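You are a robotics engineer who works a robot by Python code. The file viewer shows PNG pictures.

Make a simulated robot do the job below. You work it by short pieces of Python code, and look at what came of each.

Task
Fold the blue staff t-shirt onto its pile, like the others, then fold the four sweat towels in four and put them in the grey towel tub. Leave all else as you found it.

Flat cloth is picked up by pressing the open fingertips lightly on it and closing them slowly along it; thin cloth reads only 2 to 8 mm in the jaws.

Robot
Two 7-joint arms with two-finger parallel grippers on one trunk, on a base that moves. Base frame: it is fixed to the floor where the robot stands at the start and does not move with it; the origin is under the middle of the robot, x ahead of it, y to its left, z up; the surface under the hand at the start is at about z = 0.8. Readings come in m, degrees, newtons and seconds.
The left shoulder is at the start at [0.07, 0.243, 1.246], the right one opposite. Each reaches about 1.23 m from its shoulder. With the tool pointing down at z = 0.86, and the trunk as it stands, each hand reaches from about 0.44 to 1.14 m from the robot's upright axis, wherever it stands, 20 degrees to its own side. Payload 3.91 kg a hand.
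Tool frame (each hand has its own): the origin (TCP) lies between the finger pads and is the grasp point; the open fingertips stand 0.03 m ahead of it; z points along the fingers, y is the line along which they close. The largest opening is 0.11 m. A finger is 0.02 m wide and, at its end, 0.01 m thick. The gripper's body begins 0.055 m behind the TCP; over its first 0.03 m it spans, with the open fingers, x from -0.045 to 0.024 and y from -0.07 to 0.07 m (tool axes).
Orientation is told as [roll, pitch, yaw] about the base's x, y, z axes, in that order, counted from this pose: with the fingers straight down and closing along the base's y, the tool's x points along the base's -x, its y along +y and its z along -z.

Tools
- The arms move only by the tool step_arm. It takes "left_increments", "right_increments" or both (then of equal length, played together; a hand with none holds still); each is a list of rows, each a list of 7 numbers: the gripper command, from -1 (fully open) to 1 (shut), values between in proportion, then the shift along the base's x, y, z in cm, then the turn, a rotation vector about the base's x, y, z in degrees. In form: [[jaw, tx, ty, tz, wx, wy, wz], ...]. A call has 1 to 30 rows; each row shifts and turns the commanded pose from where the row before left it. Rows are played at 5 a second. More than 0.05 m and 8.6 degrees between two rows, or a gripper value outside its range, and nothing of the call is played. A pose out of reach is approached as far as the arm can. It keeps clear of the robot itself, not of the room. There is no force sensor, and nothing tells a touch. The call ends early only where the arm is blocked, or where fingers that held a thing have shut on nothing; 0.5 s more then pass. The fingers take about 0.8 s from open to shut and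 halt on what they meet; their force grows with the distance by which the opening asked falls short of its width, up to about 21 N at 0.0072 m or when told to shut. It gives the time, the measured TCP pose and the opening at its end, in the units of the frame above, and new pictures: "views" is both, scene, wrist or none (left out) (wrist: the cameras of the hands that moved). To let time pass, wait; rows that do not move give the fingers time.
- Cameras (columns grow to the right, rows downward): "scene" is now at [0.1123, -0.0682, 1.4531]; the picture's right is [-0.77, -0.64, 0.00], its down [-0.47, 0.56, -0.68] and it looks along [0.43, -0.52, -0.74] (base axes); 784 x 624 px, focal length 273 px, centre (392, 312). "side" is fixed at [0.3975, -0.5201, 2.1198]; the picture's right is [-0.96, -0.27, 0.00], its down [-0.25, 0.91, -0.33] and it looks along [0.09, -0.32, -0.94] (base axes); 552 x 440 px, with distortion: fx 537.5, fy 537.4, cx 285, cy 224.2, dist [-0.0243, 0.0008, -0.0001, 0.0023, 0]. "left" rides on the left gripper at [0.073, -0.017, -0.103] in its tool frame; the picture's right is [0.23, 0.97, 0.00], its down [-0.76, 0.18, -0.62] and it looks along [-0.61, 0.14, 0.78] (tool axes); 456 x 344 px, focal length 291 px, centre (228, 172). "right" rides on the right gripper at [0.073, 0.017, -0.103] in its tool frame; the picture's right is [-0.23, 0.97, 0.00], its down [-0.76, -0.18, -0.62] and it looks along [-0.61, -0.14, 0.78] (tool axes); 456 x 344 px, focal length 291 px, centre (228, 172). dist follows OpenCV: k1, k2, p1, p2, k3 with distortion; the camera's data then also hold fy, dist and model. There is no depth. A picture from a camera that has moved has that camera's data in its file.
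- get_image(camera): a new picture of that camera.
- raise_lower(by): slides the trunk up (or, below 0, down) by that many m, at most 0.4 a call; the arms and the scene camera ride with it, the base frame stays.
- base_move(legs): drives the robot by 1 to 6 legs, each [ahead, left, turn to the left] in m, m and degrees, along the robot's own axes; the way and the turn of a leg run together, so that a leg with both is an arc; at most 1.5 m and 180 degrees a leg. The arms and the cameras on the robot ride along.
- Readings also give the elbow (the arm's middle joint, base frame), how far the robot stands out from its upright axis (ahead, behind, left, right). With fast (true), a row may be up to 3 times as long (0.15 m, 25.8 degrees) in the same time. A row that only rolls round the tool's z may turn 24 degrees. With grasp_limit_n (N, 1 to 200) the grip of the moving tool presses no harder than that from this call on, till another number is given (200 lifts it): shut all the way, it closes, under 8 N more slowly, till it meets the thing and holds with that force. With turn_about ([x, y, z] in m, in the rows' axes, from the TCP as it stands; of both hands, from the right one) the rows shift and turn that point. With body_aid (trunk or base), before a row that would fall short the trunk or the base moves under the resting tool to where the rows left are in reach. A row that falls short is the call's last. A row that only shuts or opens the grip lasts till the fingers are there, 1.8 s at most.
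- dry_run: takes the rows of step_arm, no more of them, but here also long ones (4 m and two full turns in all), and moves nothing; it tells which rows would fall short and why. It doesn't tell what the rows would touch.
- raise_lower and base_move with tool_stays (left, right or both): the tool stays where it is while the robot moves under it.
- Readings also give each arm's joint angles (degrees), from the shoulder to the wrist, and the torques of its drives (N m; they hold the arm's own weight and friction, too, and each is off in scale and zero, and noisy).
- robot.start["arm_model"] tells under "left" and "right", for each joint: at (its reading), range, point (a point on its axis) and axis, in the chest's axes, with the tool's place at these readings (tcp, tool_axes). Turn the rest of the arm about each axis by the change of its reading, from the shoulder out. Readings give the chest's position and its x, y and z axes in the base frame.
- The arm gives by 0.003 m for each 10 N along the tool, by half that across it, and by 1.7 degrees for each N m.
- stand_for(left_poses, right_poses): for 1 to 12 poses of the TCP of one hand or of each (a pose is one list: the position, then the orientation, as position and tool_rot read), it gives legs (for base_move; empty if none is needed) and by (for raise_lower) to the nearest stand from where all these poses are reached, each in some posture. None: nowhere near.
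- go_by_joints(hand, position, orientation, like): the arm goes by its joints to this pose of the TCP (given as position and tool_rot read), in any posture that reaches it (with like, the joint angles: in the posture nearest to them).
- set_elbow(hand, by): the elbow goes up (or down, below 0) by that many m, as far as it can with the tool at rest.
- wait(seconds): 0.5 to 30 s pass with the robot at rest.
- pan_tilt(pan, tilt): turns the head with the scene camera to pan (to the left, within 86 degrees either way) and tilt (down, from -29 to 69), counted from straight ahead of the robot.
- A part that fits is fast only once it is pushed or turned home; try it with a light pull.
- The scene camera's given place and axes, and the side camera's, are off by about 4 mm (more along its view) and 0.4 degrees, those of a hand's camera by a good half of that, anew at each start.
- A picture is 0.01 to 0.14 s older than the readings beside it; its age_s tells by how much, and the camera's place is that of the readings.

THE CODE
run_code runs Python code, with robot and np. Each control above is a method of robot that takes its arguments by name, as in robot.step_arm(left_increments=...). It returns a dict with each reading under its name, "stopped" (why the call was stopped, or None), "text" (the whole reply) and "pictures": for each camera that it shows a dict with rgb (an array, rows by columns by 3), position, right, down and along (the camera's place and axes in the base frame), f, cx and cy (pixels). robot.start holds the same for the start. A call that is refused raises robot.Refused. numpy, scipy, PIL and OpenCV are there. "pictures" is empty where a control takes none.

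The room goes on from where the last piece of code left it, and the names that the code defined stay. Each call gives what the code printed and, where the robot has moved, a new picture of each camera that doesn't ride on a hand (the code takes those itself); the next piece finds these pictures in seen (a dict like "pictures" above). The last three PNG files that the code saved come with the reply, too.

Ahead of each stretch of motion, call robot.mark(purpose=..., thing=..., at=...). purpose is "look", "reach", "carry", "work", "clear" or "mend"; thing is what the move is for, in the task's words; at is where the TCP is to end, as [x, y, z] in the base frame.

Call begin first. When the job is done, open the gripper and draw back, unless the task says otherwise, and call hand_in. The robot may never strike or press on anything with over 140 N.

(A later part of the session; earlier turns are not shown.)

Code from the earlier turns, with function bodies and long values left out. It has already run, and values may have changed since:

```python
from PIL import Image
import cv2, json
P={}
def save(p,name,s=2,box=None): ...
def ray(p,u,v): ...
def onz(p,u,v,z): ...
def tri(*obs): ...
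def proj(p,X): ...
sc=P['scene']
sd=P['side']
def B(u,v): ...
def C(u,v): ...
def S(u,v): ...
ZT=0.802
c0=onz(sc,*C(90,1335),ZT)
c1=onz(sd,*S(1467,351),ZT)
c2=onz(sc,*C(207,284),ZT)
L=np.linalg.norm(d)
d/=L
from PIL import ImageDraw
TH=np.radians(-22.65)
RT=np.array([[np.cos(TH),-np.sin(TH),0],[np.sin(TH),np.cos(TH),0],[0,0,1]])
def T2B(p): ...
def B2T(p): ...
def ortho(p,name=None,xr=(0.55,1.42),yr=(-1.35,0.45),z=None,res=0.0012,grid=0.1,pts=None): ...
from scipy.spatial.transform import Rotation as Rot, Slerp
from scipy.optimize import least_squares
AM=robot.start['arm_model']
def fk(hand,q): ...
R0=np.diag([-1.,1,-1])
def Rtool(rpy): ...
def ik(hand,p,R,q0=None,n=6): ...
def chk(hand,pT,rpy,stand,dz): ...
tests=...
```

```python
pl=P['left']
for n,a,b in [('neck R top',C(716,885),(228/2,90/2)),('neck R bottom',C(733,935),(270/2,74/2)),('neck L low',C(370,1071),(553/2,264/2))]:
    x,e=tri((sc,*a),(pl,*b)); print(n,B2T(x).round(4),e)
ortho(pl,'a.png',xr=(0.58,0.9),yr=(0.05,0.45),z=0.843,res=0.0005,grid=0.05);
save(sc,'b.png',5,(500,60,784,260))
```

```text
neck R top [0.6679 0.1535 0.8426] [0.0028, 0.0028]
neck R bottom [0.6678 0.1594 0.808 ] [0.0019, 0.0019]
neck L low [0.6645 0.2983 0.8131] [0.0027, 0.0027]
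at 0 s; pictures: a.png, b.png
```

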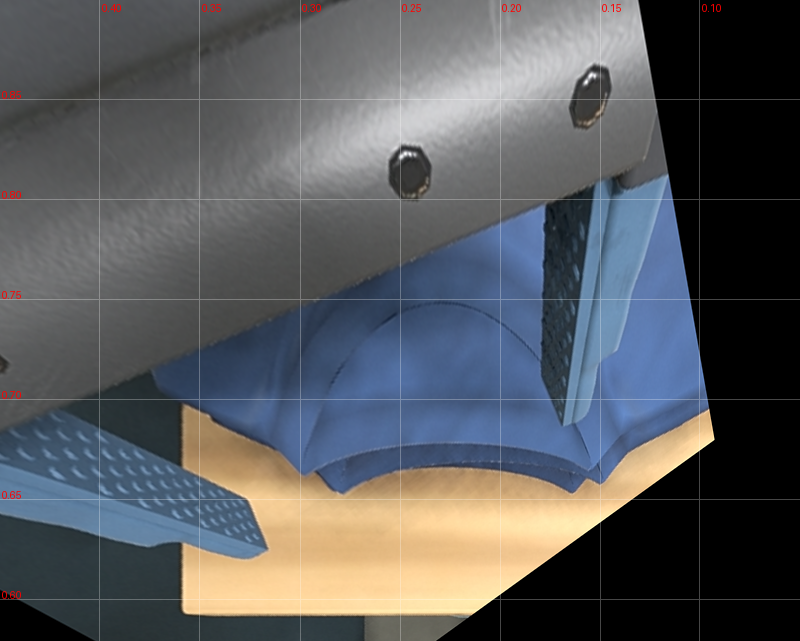

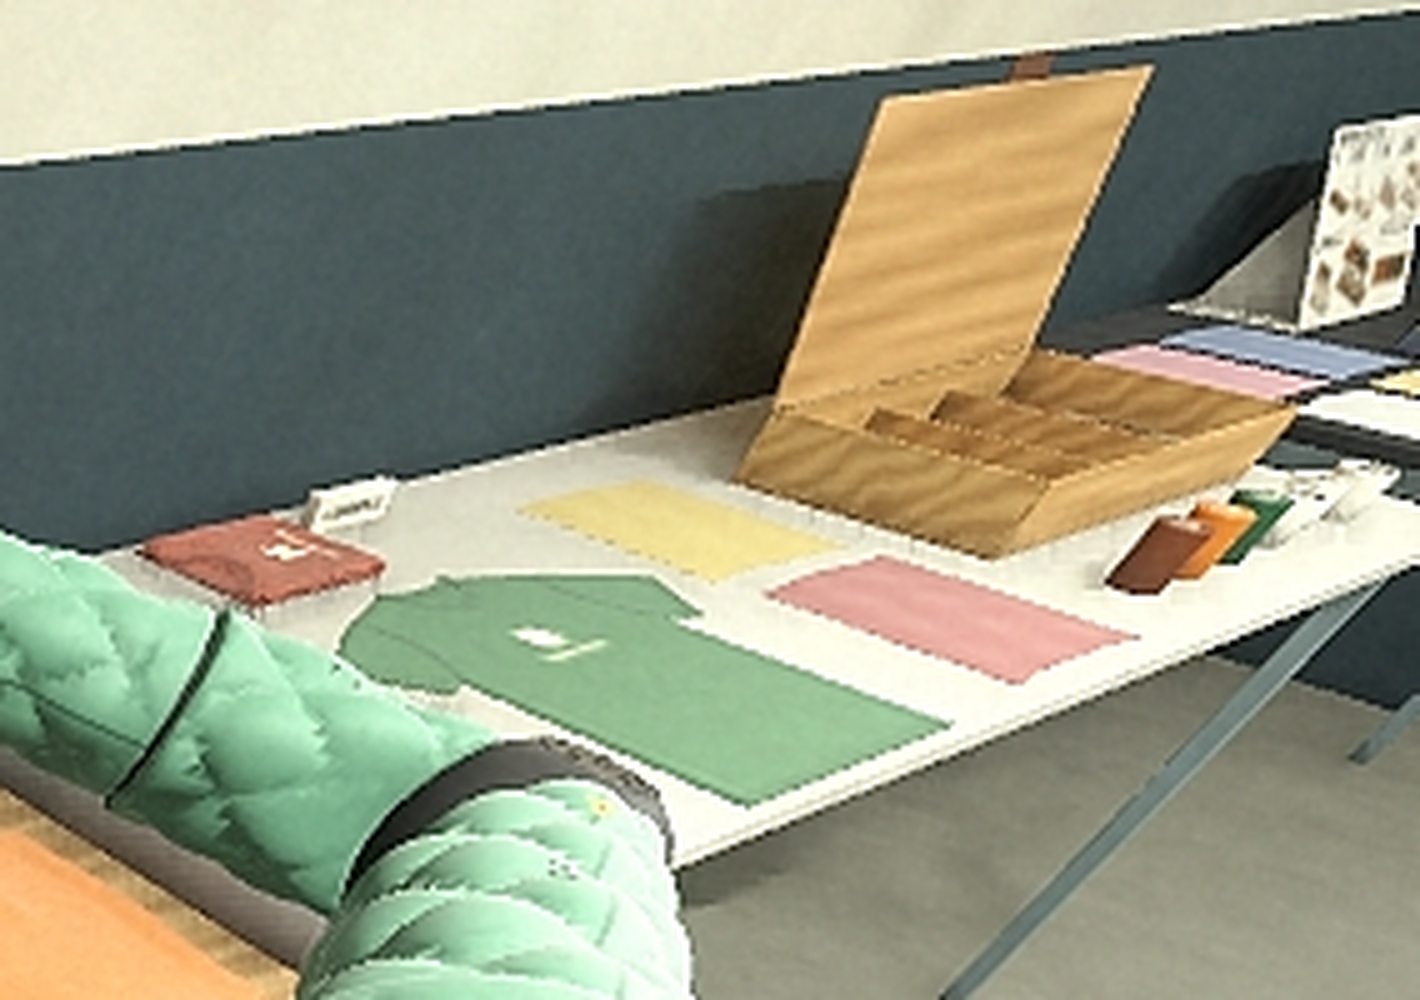

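```python
ST={'r':robot.start}
def upd(r):
    ST['r']=r; return r
def show(r=None):
    r=r or ST['r']
    for h in('left','right'):
        Rm=RT.T@Rtool(r[h+'_tool_rot'])
        print(h,'T',B2T(r[h+'_position']).round(4),'rpy',Rot.from_matrix(Rm@R0.T).as_euler('xyz',degrees=True).round(1),'open',r[h+'_opening'],'elbowT',B2T(r[h+'_elbow']).round(3),'q',r[h+'_joint angles'])
    x,y,hd=r['robot x, y, heading']; print('standT',B2T([x,y,0])[:2].round(4),'head',round(hd-np.degrees(TH),2),'chest z',r['chest position'][2],'stopped',r['stopped'],'t',r['clock'])
def leg_to(XT,YT,hT=0):
    x,y,hd=ST['r']['robot x, y, heading']; g=T2B([XT,YT,0])[:2]-[x,y]; h=np.radians(hd)
    d=np.array([[np.cos(h),np.sin(h)],[-np.sin(h),np.cos(h)]])@g
    th=np.radians(np.degrees(TH)+hT-hd)
    if abs(th)>1e-4:
        V=np.array([[np.sin(th),-(1-np.cos(th))],[1-np.cos(th),np.sin(th)]])/th; d=np.linalg.solve(V,d)
    return [float(d[0]),float(d[1]),float(np.degrees(th))]
robot.mark(purpose='reach',thing='blue staff t-shirt',at=T2B([0.625,-0.165,0.9]).tolist())
upd(robot.raise_lower(by=0.12))
lg=leg_to(0.24,-0.40); print(lg)
upd(robot.base_move(legs=[lg]))
upd(robot.pan_tilt(pan=0,tilt=50)); show(); print(ST['r']['text'])
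```

```text
[0.156222308532249, -0.4368858870702144, -22.65]
left T [ 0.916  -0.4278  1.0518] rpy [ 0.1  0.1 -0. ] open 0.1099 elbowT [ 0.722 -0.002  1.049] q [50.5, 18.7, -56.0, 107.9, 56.6, -115.6, 69.9]
right T [ 0.8101 -1.0669  1.1606] rpy [ 0.1  0.  -0.2] open 0.1099 elbowT [ 0.323 -1.159  1.243] q [-8.1, 76.1, 18.6, 110.3, 80.1, -103.7, 16.0]
standT [ 0.2318 -0.3863] head -0.25 chest z 1.3642 stopped None t 7.3
clock: 7.3
left_position: [0.6806, -0.7476, 1.0518]
left_tool_rot: [0.1, 0.1, -22.7]
left_opening: 0.1099
left_joint angles: [50.5, 18.7, -56.0, 107.9, 56.6, -115.6, 69.9]
left_joint torques: [45.95, -2.44, 15.88, 9.54, -0.02, -0.03, 0.52]
left_elbow: [0.665, -0.28, 1.049]
right_position: [0.3367, -1.2966, 1.1606]
right_tool_rot: [0.1, 0.0, -22.8]
right_opening: 0.1099
right_joint angles: [-8.1, 76.1, 18.6, 110.3, 80.1, -103.7, 16.0]
right_joint torques: [11.82, 52.01, 21.38, -0.42, -0.05, -0.3, -0.11]
right_elbow: [-0.148, -1.194, 1.243]
trunk travel left (down, up): [-0.81, 0.13]
robot x, y, heading: [0.0651, -0.4458, -22.9]
stands out: [0.74, 0.27, 0.47, 0.86]
chest position: [0.0741, -0.4588, 1.3642]
chest axes: [[0.9228, -0.3852, -0.0075], [0.3852, 0.9228, 0.0043], [0.0052, -0.0069, 1.0]]
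head pan, tilt: [-0.2, 50.1]
at 7 s; pictures: scene, side
```

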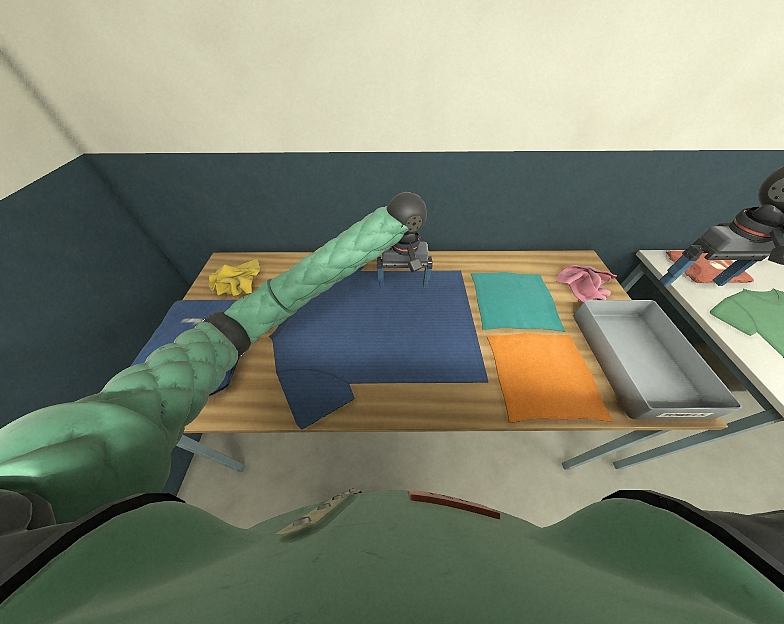

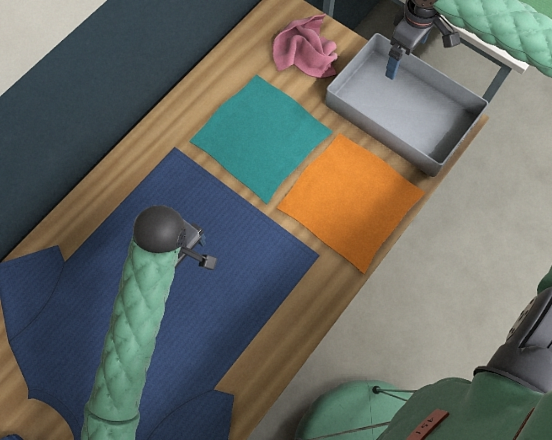

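```python
from scipy.interpolate import CubicSpline, PchipInterpolator
TIP=0.03
def RofT(r):  # r: rpy in table axes or matrix (table axes)
    r=np.asarray(r,float)
    return Rtool(r) if r.shape==(3,) else r
def meas(h,r=None):
    r=r or ST['r']; R=RT.T@Rtool(r[h+'_tool_rot']); return B2T(r[h+'_position'])+R[:,2]*TIP, R
CMD={}
def sync(hs=('left','right'),w=None):
    for h in hs:
        t,R=meas(h); CMD[h]=[t,R,CMD[h][2] if h in CMD else 0.11]
sync()
def jaw(w): return float(np.clip(1-2*w/0.11,-1,1))
def rows_from(h,poses):
    t,R,w=CMD[h]; p=t-R[:,2]*TIP; rows=[]
    for t2,R2,w2 in poses:
        p2=t2-R2[:,2]*TIP
        rows.append([jaw(w2)]+(T2B(p2-p)*100).tolist()+T2B(Rot.from_matrix(R2@R.T).as_rotvec(degrees=True)).tolist()); p,R=p2,R2
    return rows
def ease(n,a=0.25):
    t=np.linspace(0,1,2001); v=np.minimum(1,np.minimum(t/a+0.25,(1-t)/a+0.15)); s=np.r_[0,np.cumsum(v[1:])]; s/=s[-1]
    return np.interp(np.arange(1,n+1)/n,t,s)
def curve(h,wps,knots=None):
    T=[CMD[h][0]]+[np.array(w[0],float) for w in wps]; R=[CMD[h][1]]; W=[CMD[h][2]]
    for w in wps:
        R.append(R[-1] if w[1] is None else RofT(w[1])); W.append(W[-1] if w[2] is None else w[2])
    T=np.array(T)
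    if knots is None:
        d=np.linalg.norm(np.diff(T,axis=0),axis=1)+np.array([Rot.from_matrix(R[i+1]@R[i].T).magnitude()*0.1 for i in range(len(wps))])+1e-3
        k=np.r_[0,np.cumsum(d)]/d.sum()
    else: k=np.array(knots,float)
    cs=PchipInterpolator(k,T); sl=Slerp(k,Rot.from_matrix(np.array(R)))
    return lambda s:(cs(s),sl(min(1,max(0,s))).as_matrix(),float(np.interp(s,k,W)))
def plan(fs,v=0.045,wv=8.0,n=None):
    for m in ([n] if n else range(1,200)):
        ss=ease(m) if m>2 else np.arange(1,m+1)/m
        ps={h:[f(s) for s in ss] for h,f in fs.items()}
        ok=True
        for h in ps:
            r=np.array(rows_from(h,ps[h]))
            if np.linalg.norm(r[:,1:4],axis=1).max()>v*100 or np.linalg.norm(r[:,4:],axis=1).max()>wv: ok=False
        if ok or n: return ps
def play(ps,dry=False,quiet=False,**kw):
    n=len(next(iter(ps.values())))
    if dry:
        rows={h+'_increments':rows_from(h,ps[h] if n<=30 else [ps[h][i] for i in np.linspace(0,n-1,30).round().astype(int)]) for h in ps}
        r=robot.dry_run(**rows); print('dry',n,r['text']); return r
    for i in range(0,n,30):
        rows={h+'_increments':rows_from(h,ps[h][i:i+30]) for h in ps}
        r=upd(robot.step_arm(**rows,**kw))
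        for h in ps: CMD[h]=list(ps[h][i:i+30][-1])
        if r['stopped']:
            print('STOPPED',r['stopped'],r['text']); break
    if not quiet: rep(ps.keys())
    return r
def rep(hs=('left','right')):
    r=ST['r']
    for h in hs:
        t,R=meas(h); print(h,'tip',t.round(4),'err mm',((t-CMD[h][0])*1000).round(1),'rpy',Rot.from_matrix(R@R0.T).as_euler('xyz',degrees=True).round(1),'open',r[h+'_opening'],'elb',B2T(r[h+'_elbow']).round(2),'tq',r[h+'_joint torques'])
def mv(left=None,right=None,v=0.045,n=None,dry=False,knots=None,**kw):
    fs={h:curve(h,w,knots) for h,w in(('left',left),('right',right)) if w}
    return play(plan(fs,v=v,n=n),dry=dry,**kw)
def mark(purpose,thing,tip):
    robot.mark(purpose=purpose,thing=thing,at=[round(float(x),3) for x in T2B(np.array(tip)+[0,0,TIP])])
def pic(c): return robot.get_image(camera=c)['pictures'][c]
def both(name,cs=('left','right'),s=1.7):
    ps=[pic(c) for c in cs]; save(np.hstack([p['rgb'] for p in ps]),name,s); return ps
ortho(seen['scene'],'a.png');
LW=[((0.70,-0.20,0.93),(0,0,0),0.06),((0.630,-0.166,0.84),(0,0,0),0.036)]
RW=[((0.755,-0.72,0.95),(0,0,0),0.06),((0.746,-0.654,0.84),(0,0,0),0.036)]
mv(LW,RW,dry=True)
```

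```text
dry 15 every row is in reach
at 7 s; pictures: scene, side, a.png
```

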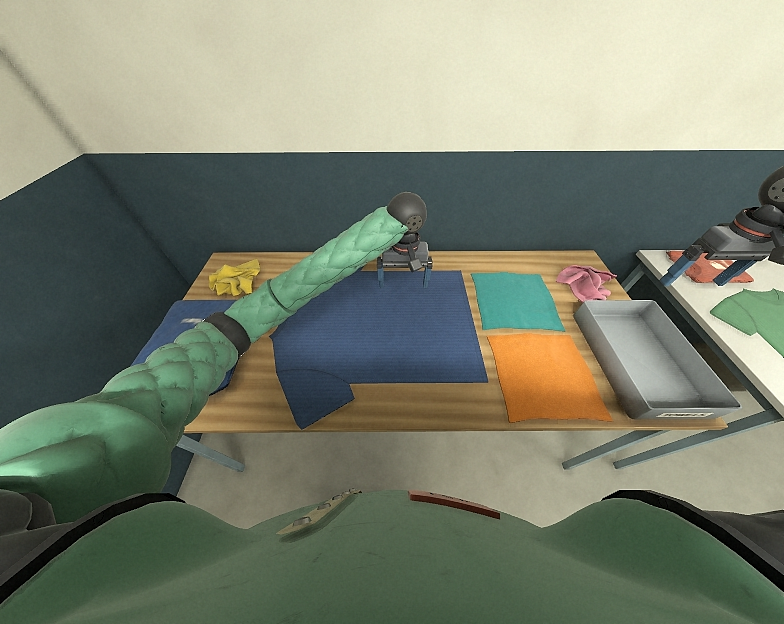

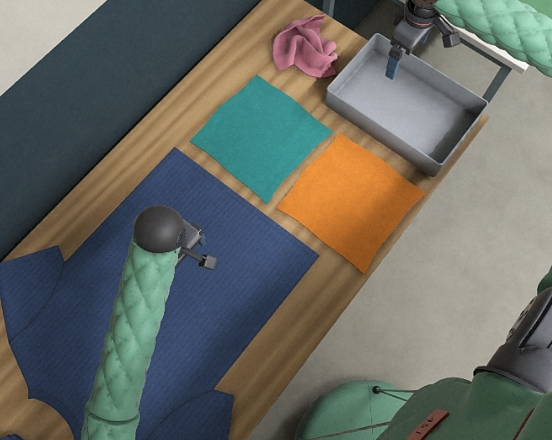

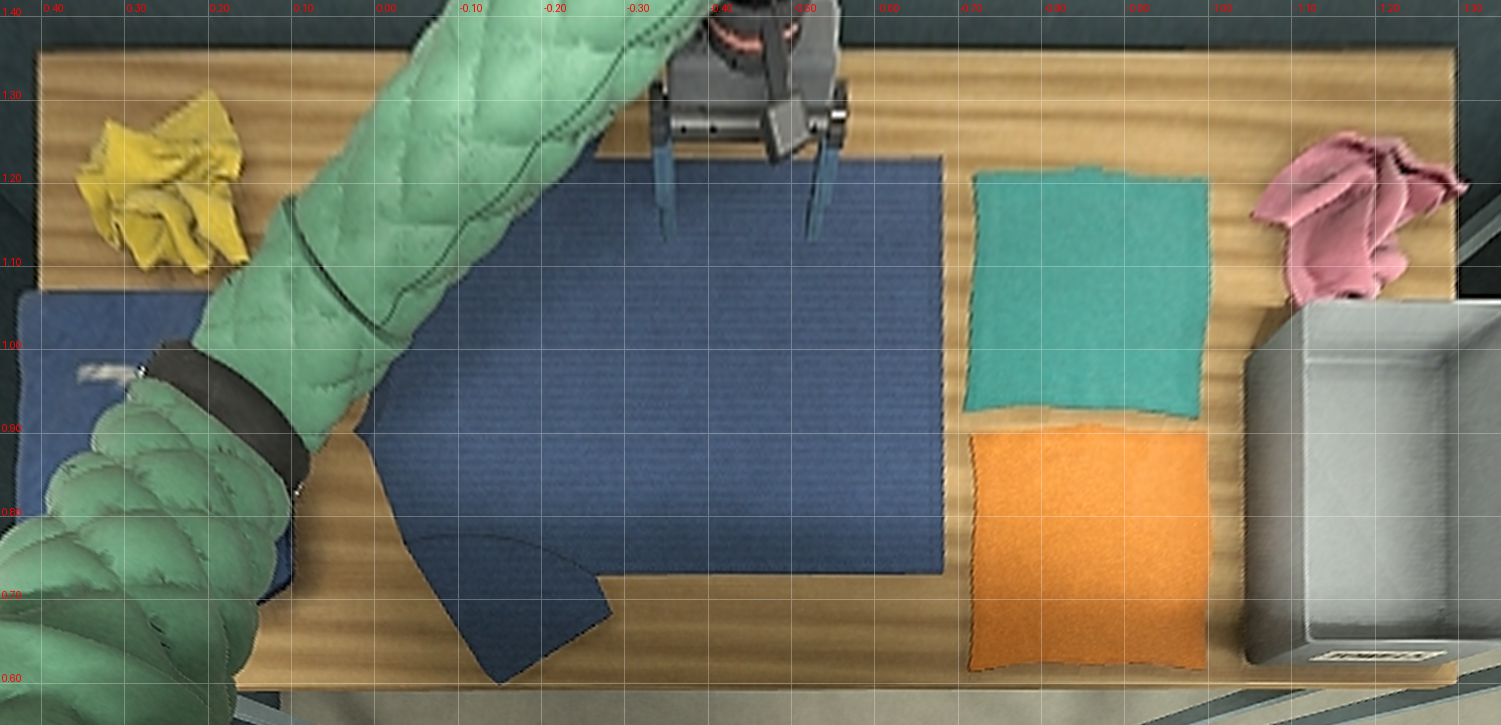

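```python
S1=seen['scene']
mark('reach','blue staff t-shirt',(0.630,-0.166,0.802))
mv(LW,RW)
pl,pr=both('a.png')
```

```text
left tip [ 0.6295 -0.1649  0.8412] err mm [-0.5  1.1  1.2] rpy [ 0.1 -0.1 -0. ] open 0.0351 elb [0.5  0.31 1.15] tq [22.68, 15.83, 12.54, 12.22, 0.05, -0.06, 0.36]
right tip [ 0.7446 -0.6537  0.8418] err mm [-1.4  0.3  1.8] rpy [-0.2 -0.3 -0. ] open 0.0351 elb [ 0.41 -1.03  1.02] tq [14.22, 26.13, 14.53, 7.59, -0.02, -0.04, -0.11]
at 12 s; pictures: scene, side, a.png
```

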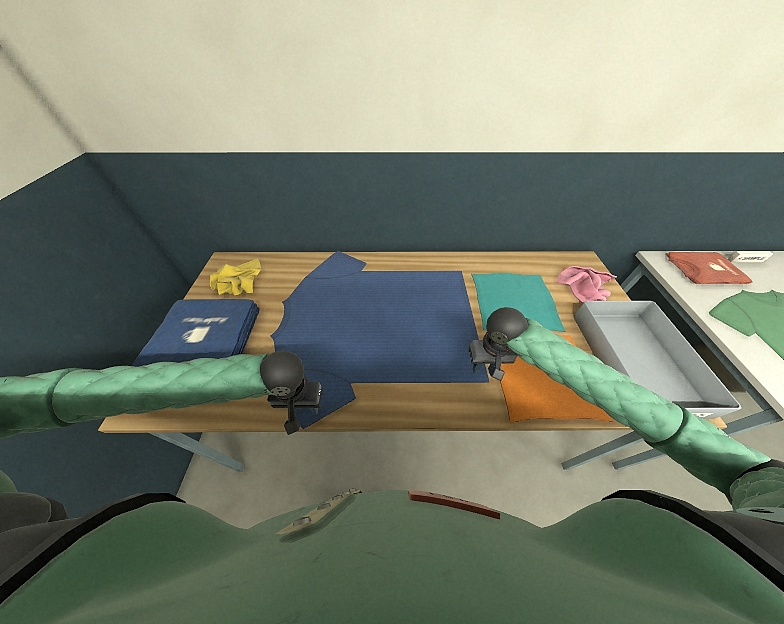

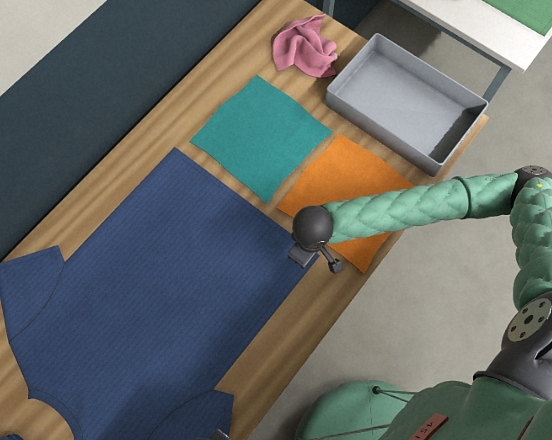

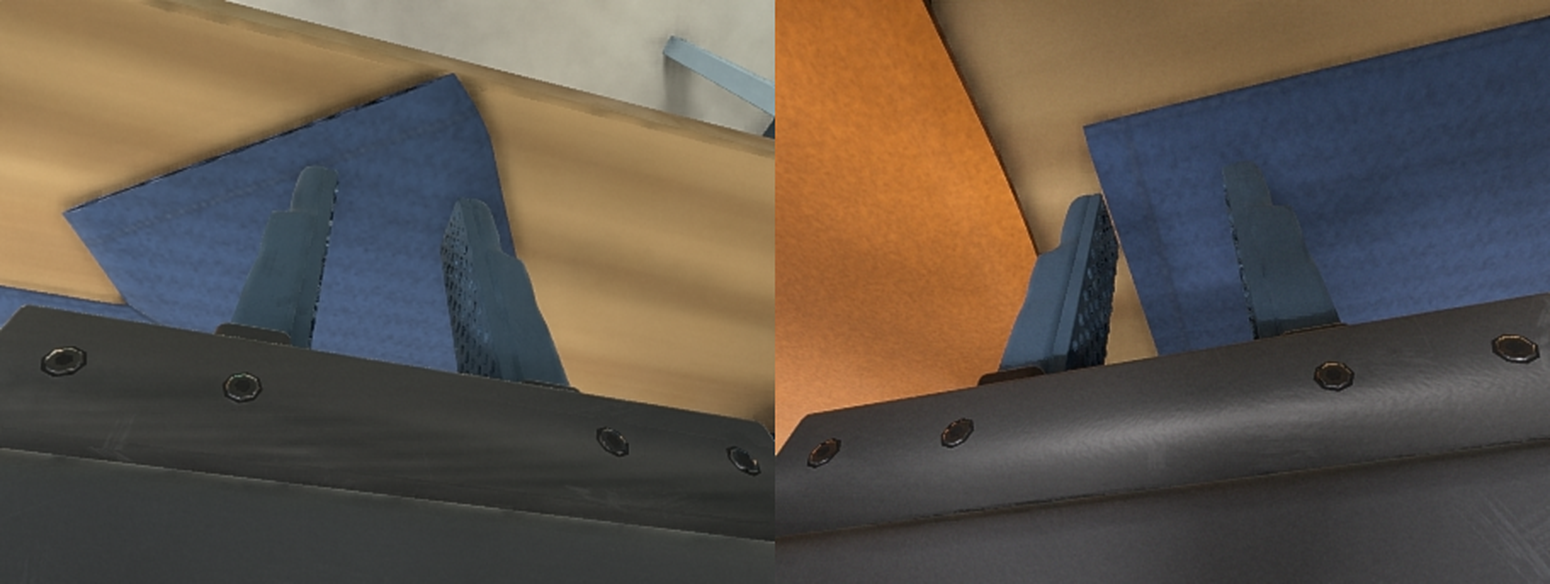

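```python
def Hh(u,v,k=0,s=1.7): return (u/s-456*k-.5,v/s-.5)
x,e=tri((pr,*Hh(1084,127,1)),(sd,*S(958,767)),(sc,*B(792,574))); print(B2T(x),e)
x,e=tri((pr,*Hh(1084,127,1)),(sc,*B(792,574))); print(B2T(x),e)
x,e=tri((pl,*Hh(63,213)),(sd,*S(702,1186)),(sc,*B(274,830))); print(B2T(x),e)
x,e=tri((pl,*Hh(127,303)),(sd,*S(644,1169)),(sc,*B(210,789))); print(B2T(x),e)
for z in(0.80,0.804): print(z,B2T(onz(pr,*Hh(1084,127,1),z)),B2T(onz(pl,*Hh(455,73),z)),B2T(onz(pl,*Hh(63,213),z)),B2T(onz(pl,*Hh(127,303),z)))
ortho(seen['scene'],'a.png',xr=(0.6,1.4),yr=(-0.1,0.45),z=0.843,res=0.0008,grid=0.05);
```

```text
[ 0.72856481 -0.67696496  0.80928784] [0.0051, 0.0037, 0.0016]
[ 0.72346365 -0.67364598  0.81481179] [0.0025, 0.0025]
[ 0.68488452 -0.28522286  0.80167812] [0.0039, 0.0026, 0.003]
[ 0.72997983 -0.26682528  0.80014923] [0.0041, 0.0021, 0.0043]
0.8 [ 0.72620476 -0.67874392  0.8       ] [ 0.59550386 -0.14904596  0.8       ] [ 0.68128591 -0.28516628  0.8       ] [ 0.72453324 -0.26472648  0.8       ]
0.804 [ 0.72491592 -0.67776429  0.804     ] [ 0.59459893 -0.14978671  0.804     ] [ 0.67841463 -0.2827868   0.804     ] [ 0.72067062 -0.26281553  0.804     ]
at 12 s; pictures: a.png
```

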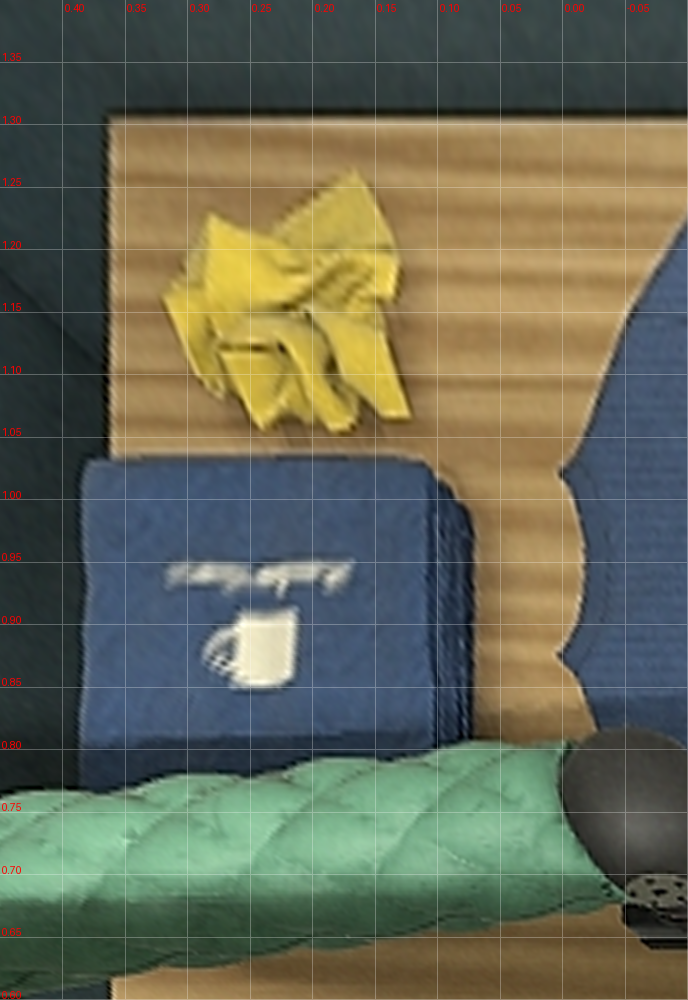

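```python
mv([((0.626,-0.162,0.815),None,None),((0.626,-0.162,0.799),None,None)],[((0.742,-0.650,0.815),None,None),((0.742,-0.650,0.799),None,None)],v=0.012)
pl,pr=both('a.png')
```

```text
left tip [ 0.6249 -0.1613  0.8024] err mm [-1.1  0.7  3.4] rpy [-0.  -0.2 -0. ] open 0.0351 elb [0.49 0.31 1.14] tq [20.63, 17.11, 10.25, 10.24, -0.21, 0.02, 0.19]
right tip [ 0.74   -0.6495  0.8028] err mm [-2.   0.5  3.8] rpy [-0.2 -0.4  0. ] open 0.0351 elb [ 0.4  -1.03  1.01] tq [12.51, 25.14, 11.93, 6.96, -0.08, -0.12, -0.02]
at 13 s; pictures: scene, side, a.png
```

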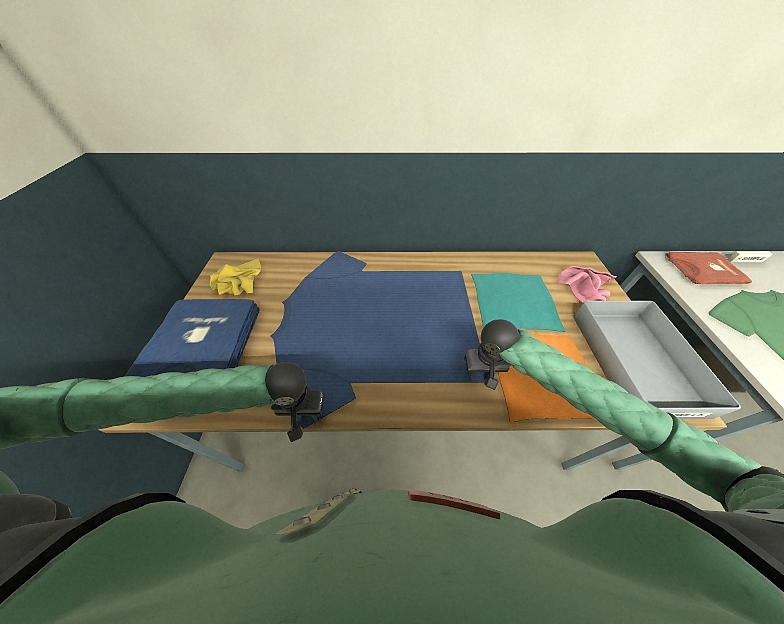

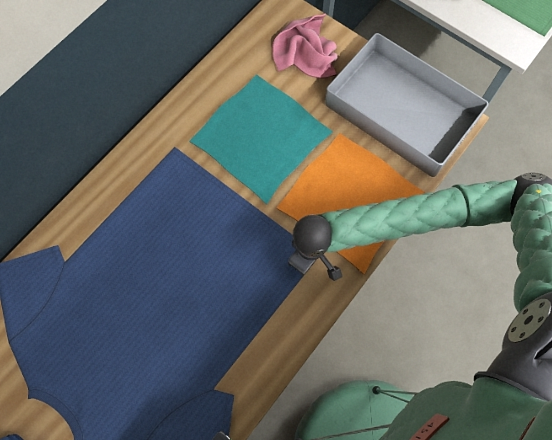

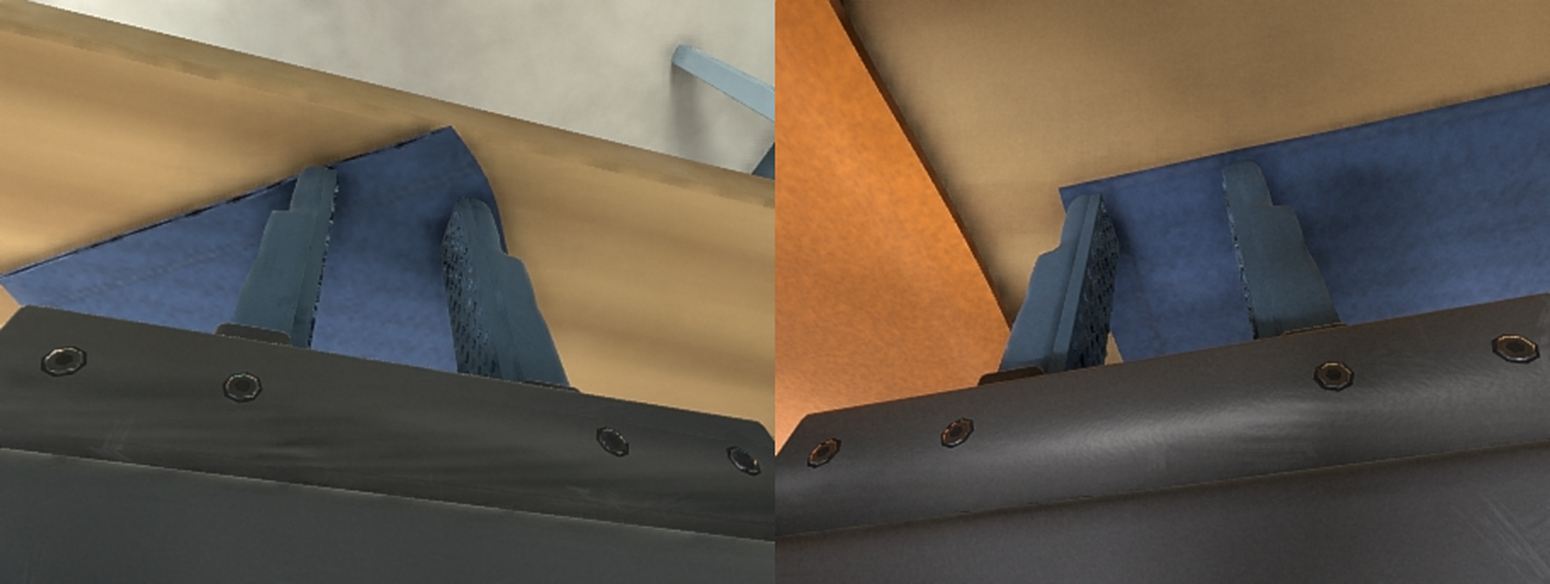

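```python
def grip(ws,hs=('left','right'),**kw):
    return play({h:[(CMD[h][0],CMD[h][1],w) for w in ws] for h in hs},**kw)
mark('work','blue staff t-shirt',(0.626,-0.162,0.799))
grip([0.030,0.024,0.018,0.012,0.006,0.0])
pl,pr=both('a.png')
```

```text
left tip [ 0.6252 -0.1619  0.8023] err mm [-0.8  0.1  3.3] rpy [-0.1  0.1 -0. ] open 0.0064 elb [0.49 0.31 1.14] tq [19.59, 17.24, 9.71, 8.69, -0.17, -0.34, 0.26]
right tip [ 0.7405 -0.6491  0.803 ] err mm [-1.5  0.9  4. ] rpy [-0.  -0.1  0.2] open 0.0055 elb [ 0.41 -1.03  1.01] tq [11.02, 25.14, 12.67, 7.07, 0.08, -0.11, 0.0]
at 21 s; pictures: scene, side, a.png
```

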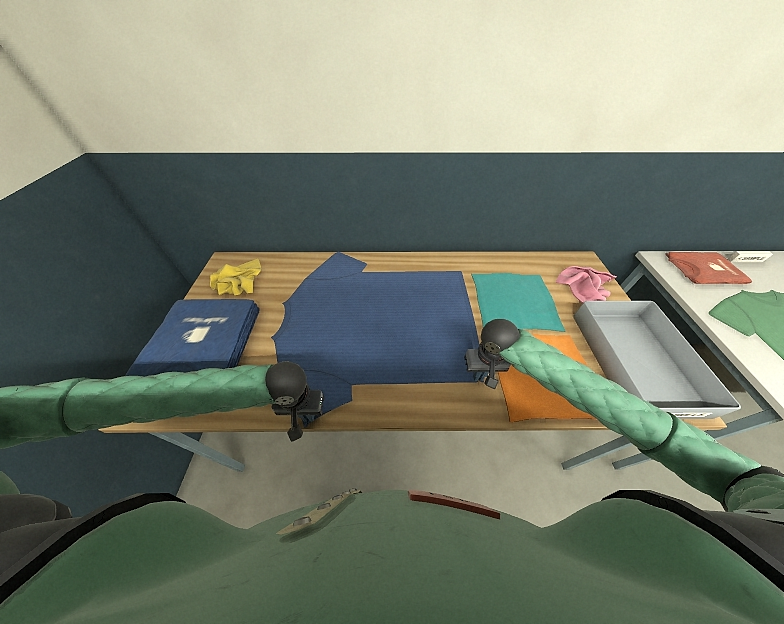

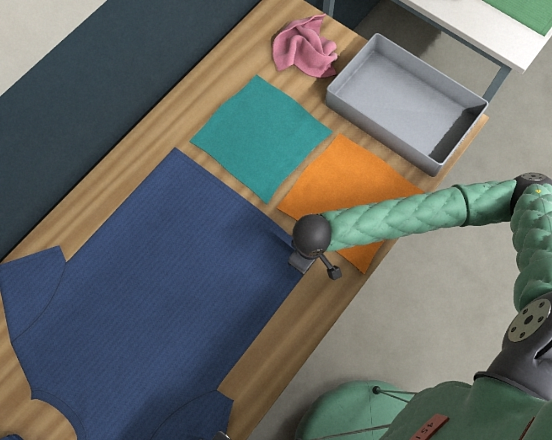

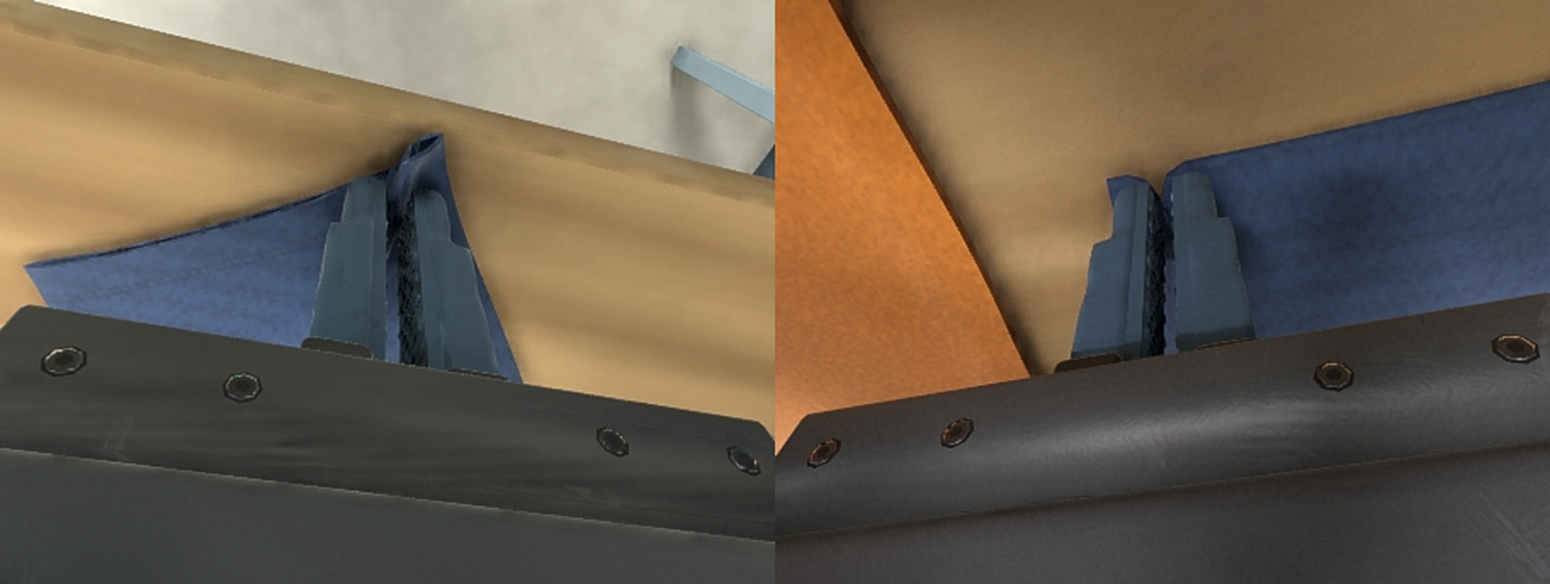

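```python
ortho(seen['side'],'a.png',yr=(-0.8,0.1),res=0.0009); ortho(seen['scene'],'b.png',yr=(-0.8,0.1),res=0.0009)
def arc(h,end,H,rpy1,rot_s=(0.1,0.9),p=1.0):
    t0,Ra,w=CMD[h]; t0=t0.copy(); end=np.array(end,float); sl=Slerp([0,1],Rot.from_matrix([Ra,RofT(rpy1)]))
    def f(s):
        a=np.pi*s; u=(1-np.cos(a))/2; u=p*u+(1-p)*s
        t=t0+(end-t0)*u; t[2]+=H*np.sin(a)
        return t,sl(float(np.clip((s-rot_s[0])/(rot_s[1]-rot_s[0]),0,1))).as_matrix(),w
    return f
XF=0.838
ps=plan({'left':arc('left',(2*XF-0.626-0.005,-0.162,0.822),0.165,(0,50,0),p=0.7),'right':arc('right',(2*XF-0.742-0.005,-0.652,0.822),0.072,(0,50,0),p=0.7)},v=0.03)
play(ps,dry=True);
```

```text
dry 25 every row is in reach
at 21 s; pictures: scene, side, a.png, b.png
```

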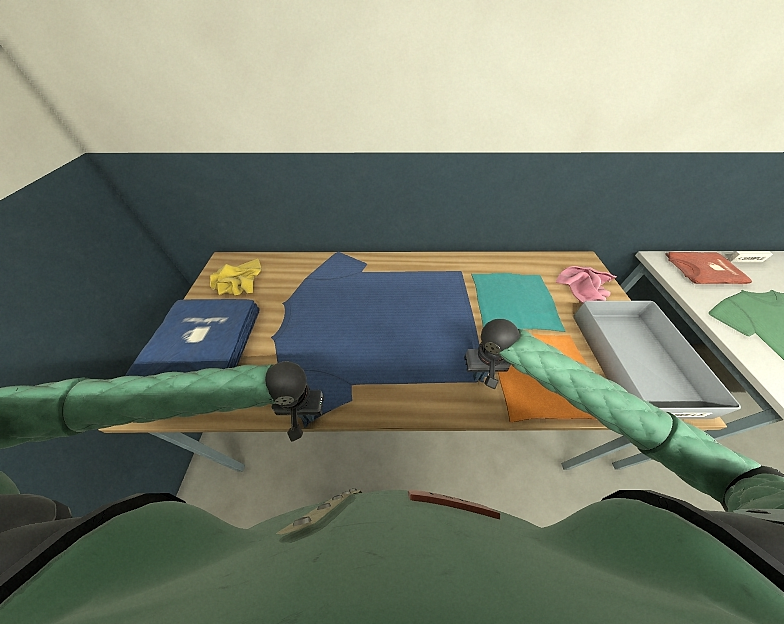

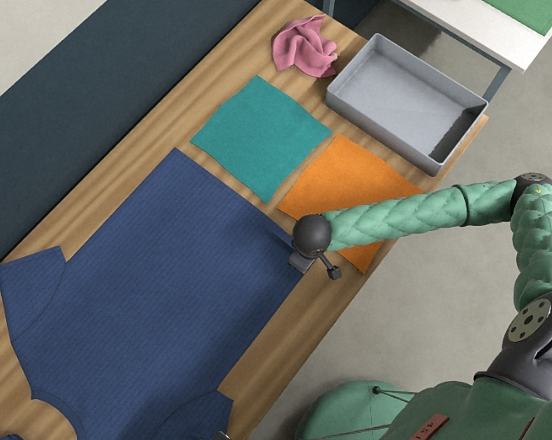

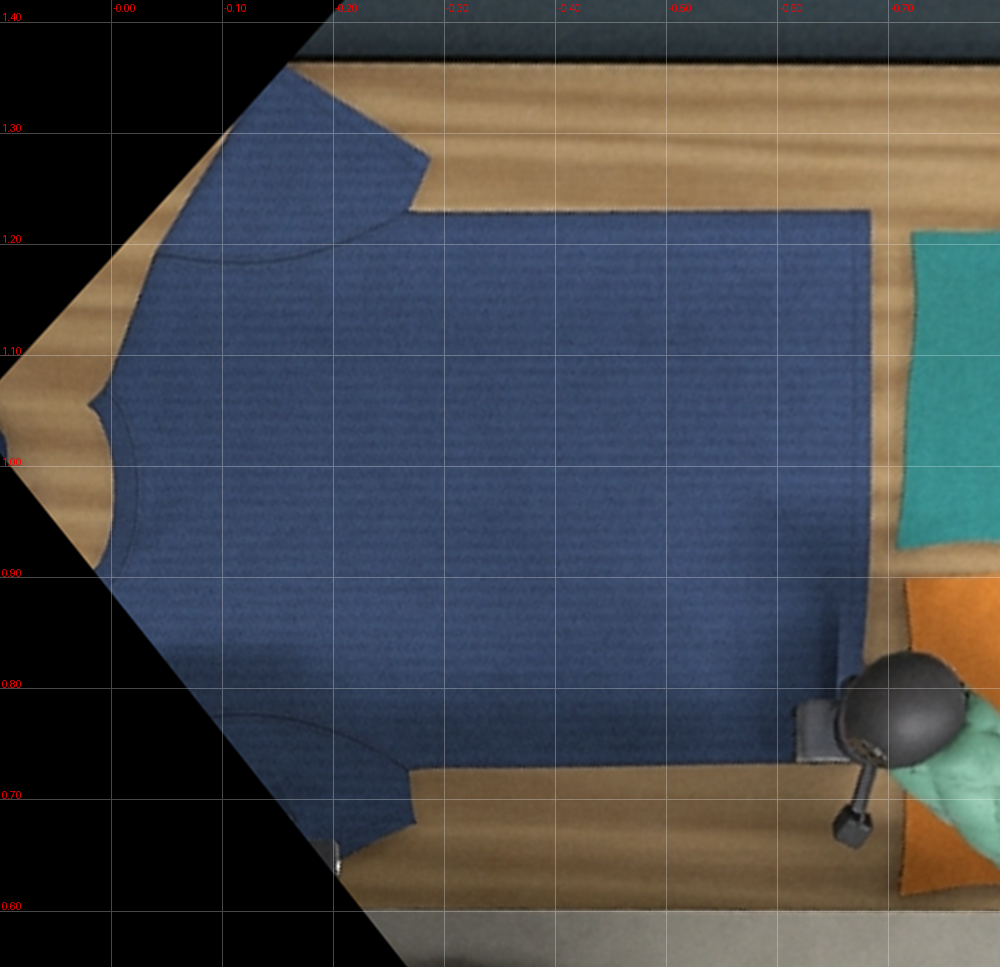

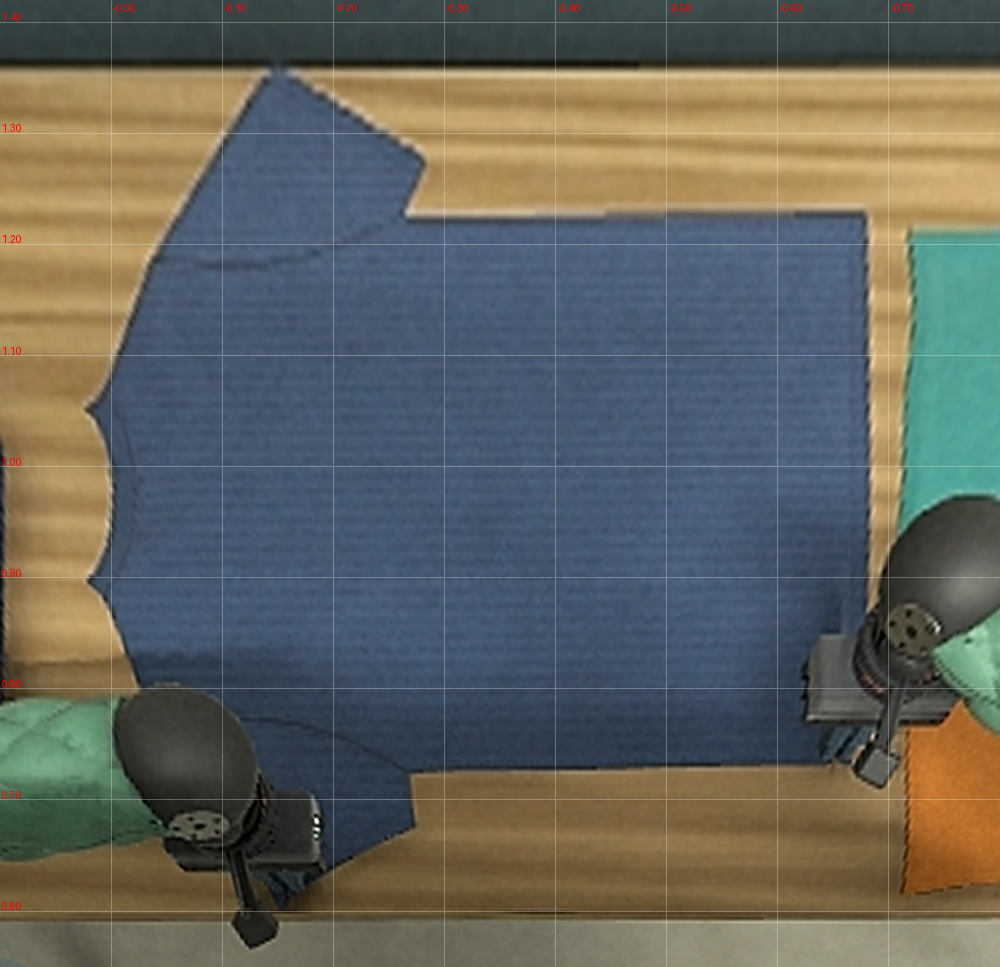

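```python
XF=0.834
mark('work','blue staff t-shirt',(2*XF-0.626,-0.164,0.822))
ps=plan({'left':arc('left',(2*XF-0.626-0.004,-0.164,0.822),0.165,(0,50,0),p=0.7),'right':arc('right',(2*XF-0.742-0.004,-0.641,0.822),0.072,(0,50,0),p=0.7)},v=0.028)
play(ps)
pl,pr=both('a.png'); ortho(pic('side'),'b.png',yr=(-0.8,0.1),res=0.0009); ortho(pic('scene'),'c.png',yr=(-0.8,0.1),res=0.0009);
```

```text
left tip [ 1.0375 -0.1627  0.8231] err mm [-0.5  1.3  1.1] rpy [-0.  50.1  0.1] open 0.0032 elb [0.79 0.03 1.2 ] tq [58.57, 1.75, 15.1, -3.3, 0.19, -0.78, 0.33]
right tip [ 0.9207 -0.6399  0.8235] err mm [-1.3  1.1  1.5] rpy [-0.  49.9 -0. ] open 0.0049 elb [ 0.72 -0.93  1.18] tq [40.76, 8.95, 19.08, 1.01, 0.52, -0.79, -0.04]
at 28 s; pictures: scene, side, a.png, b.png, c.png
```

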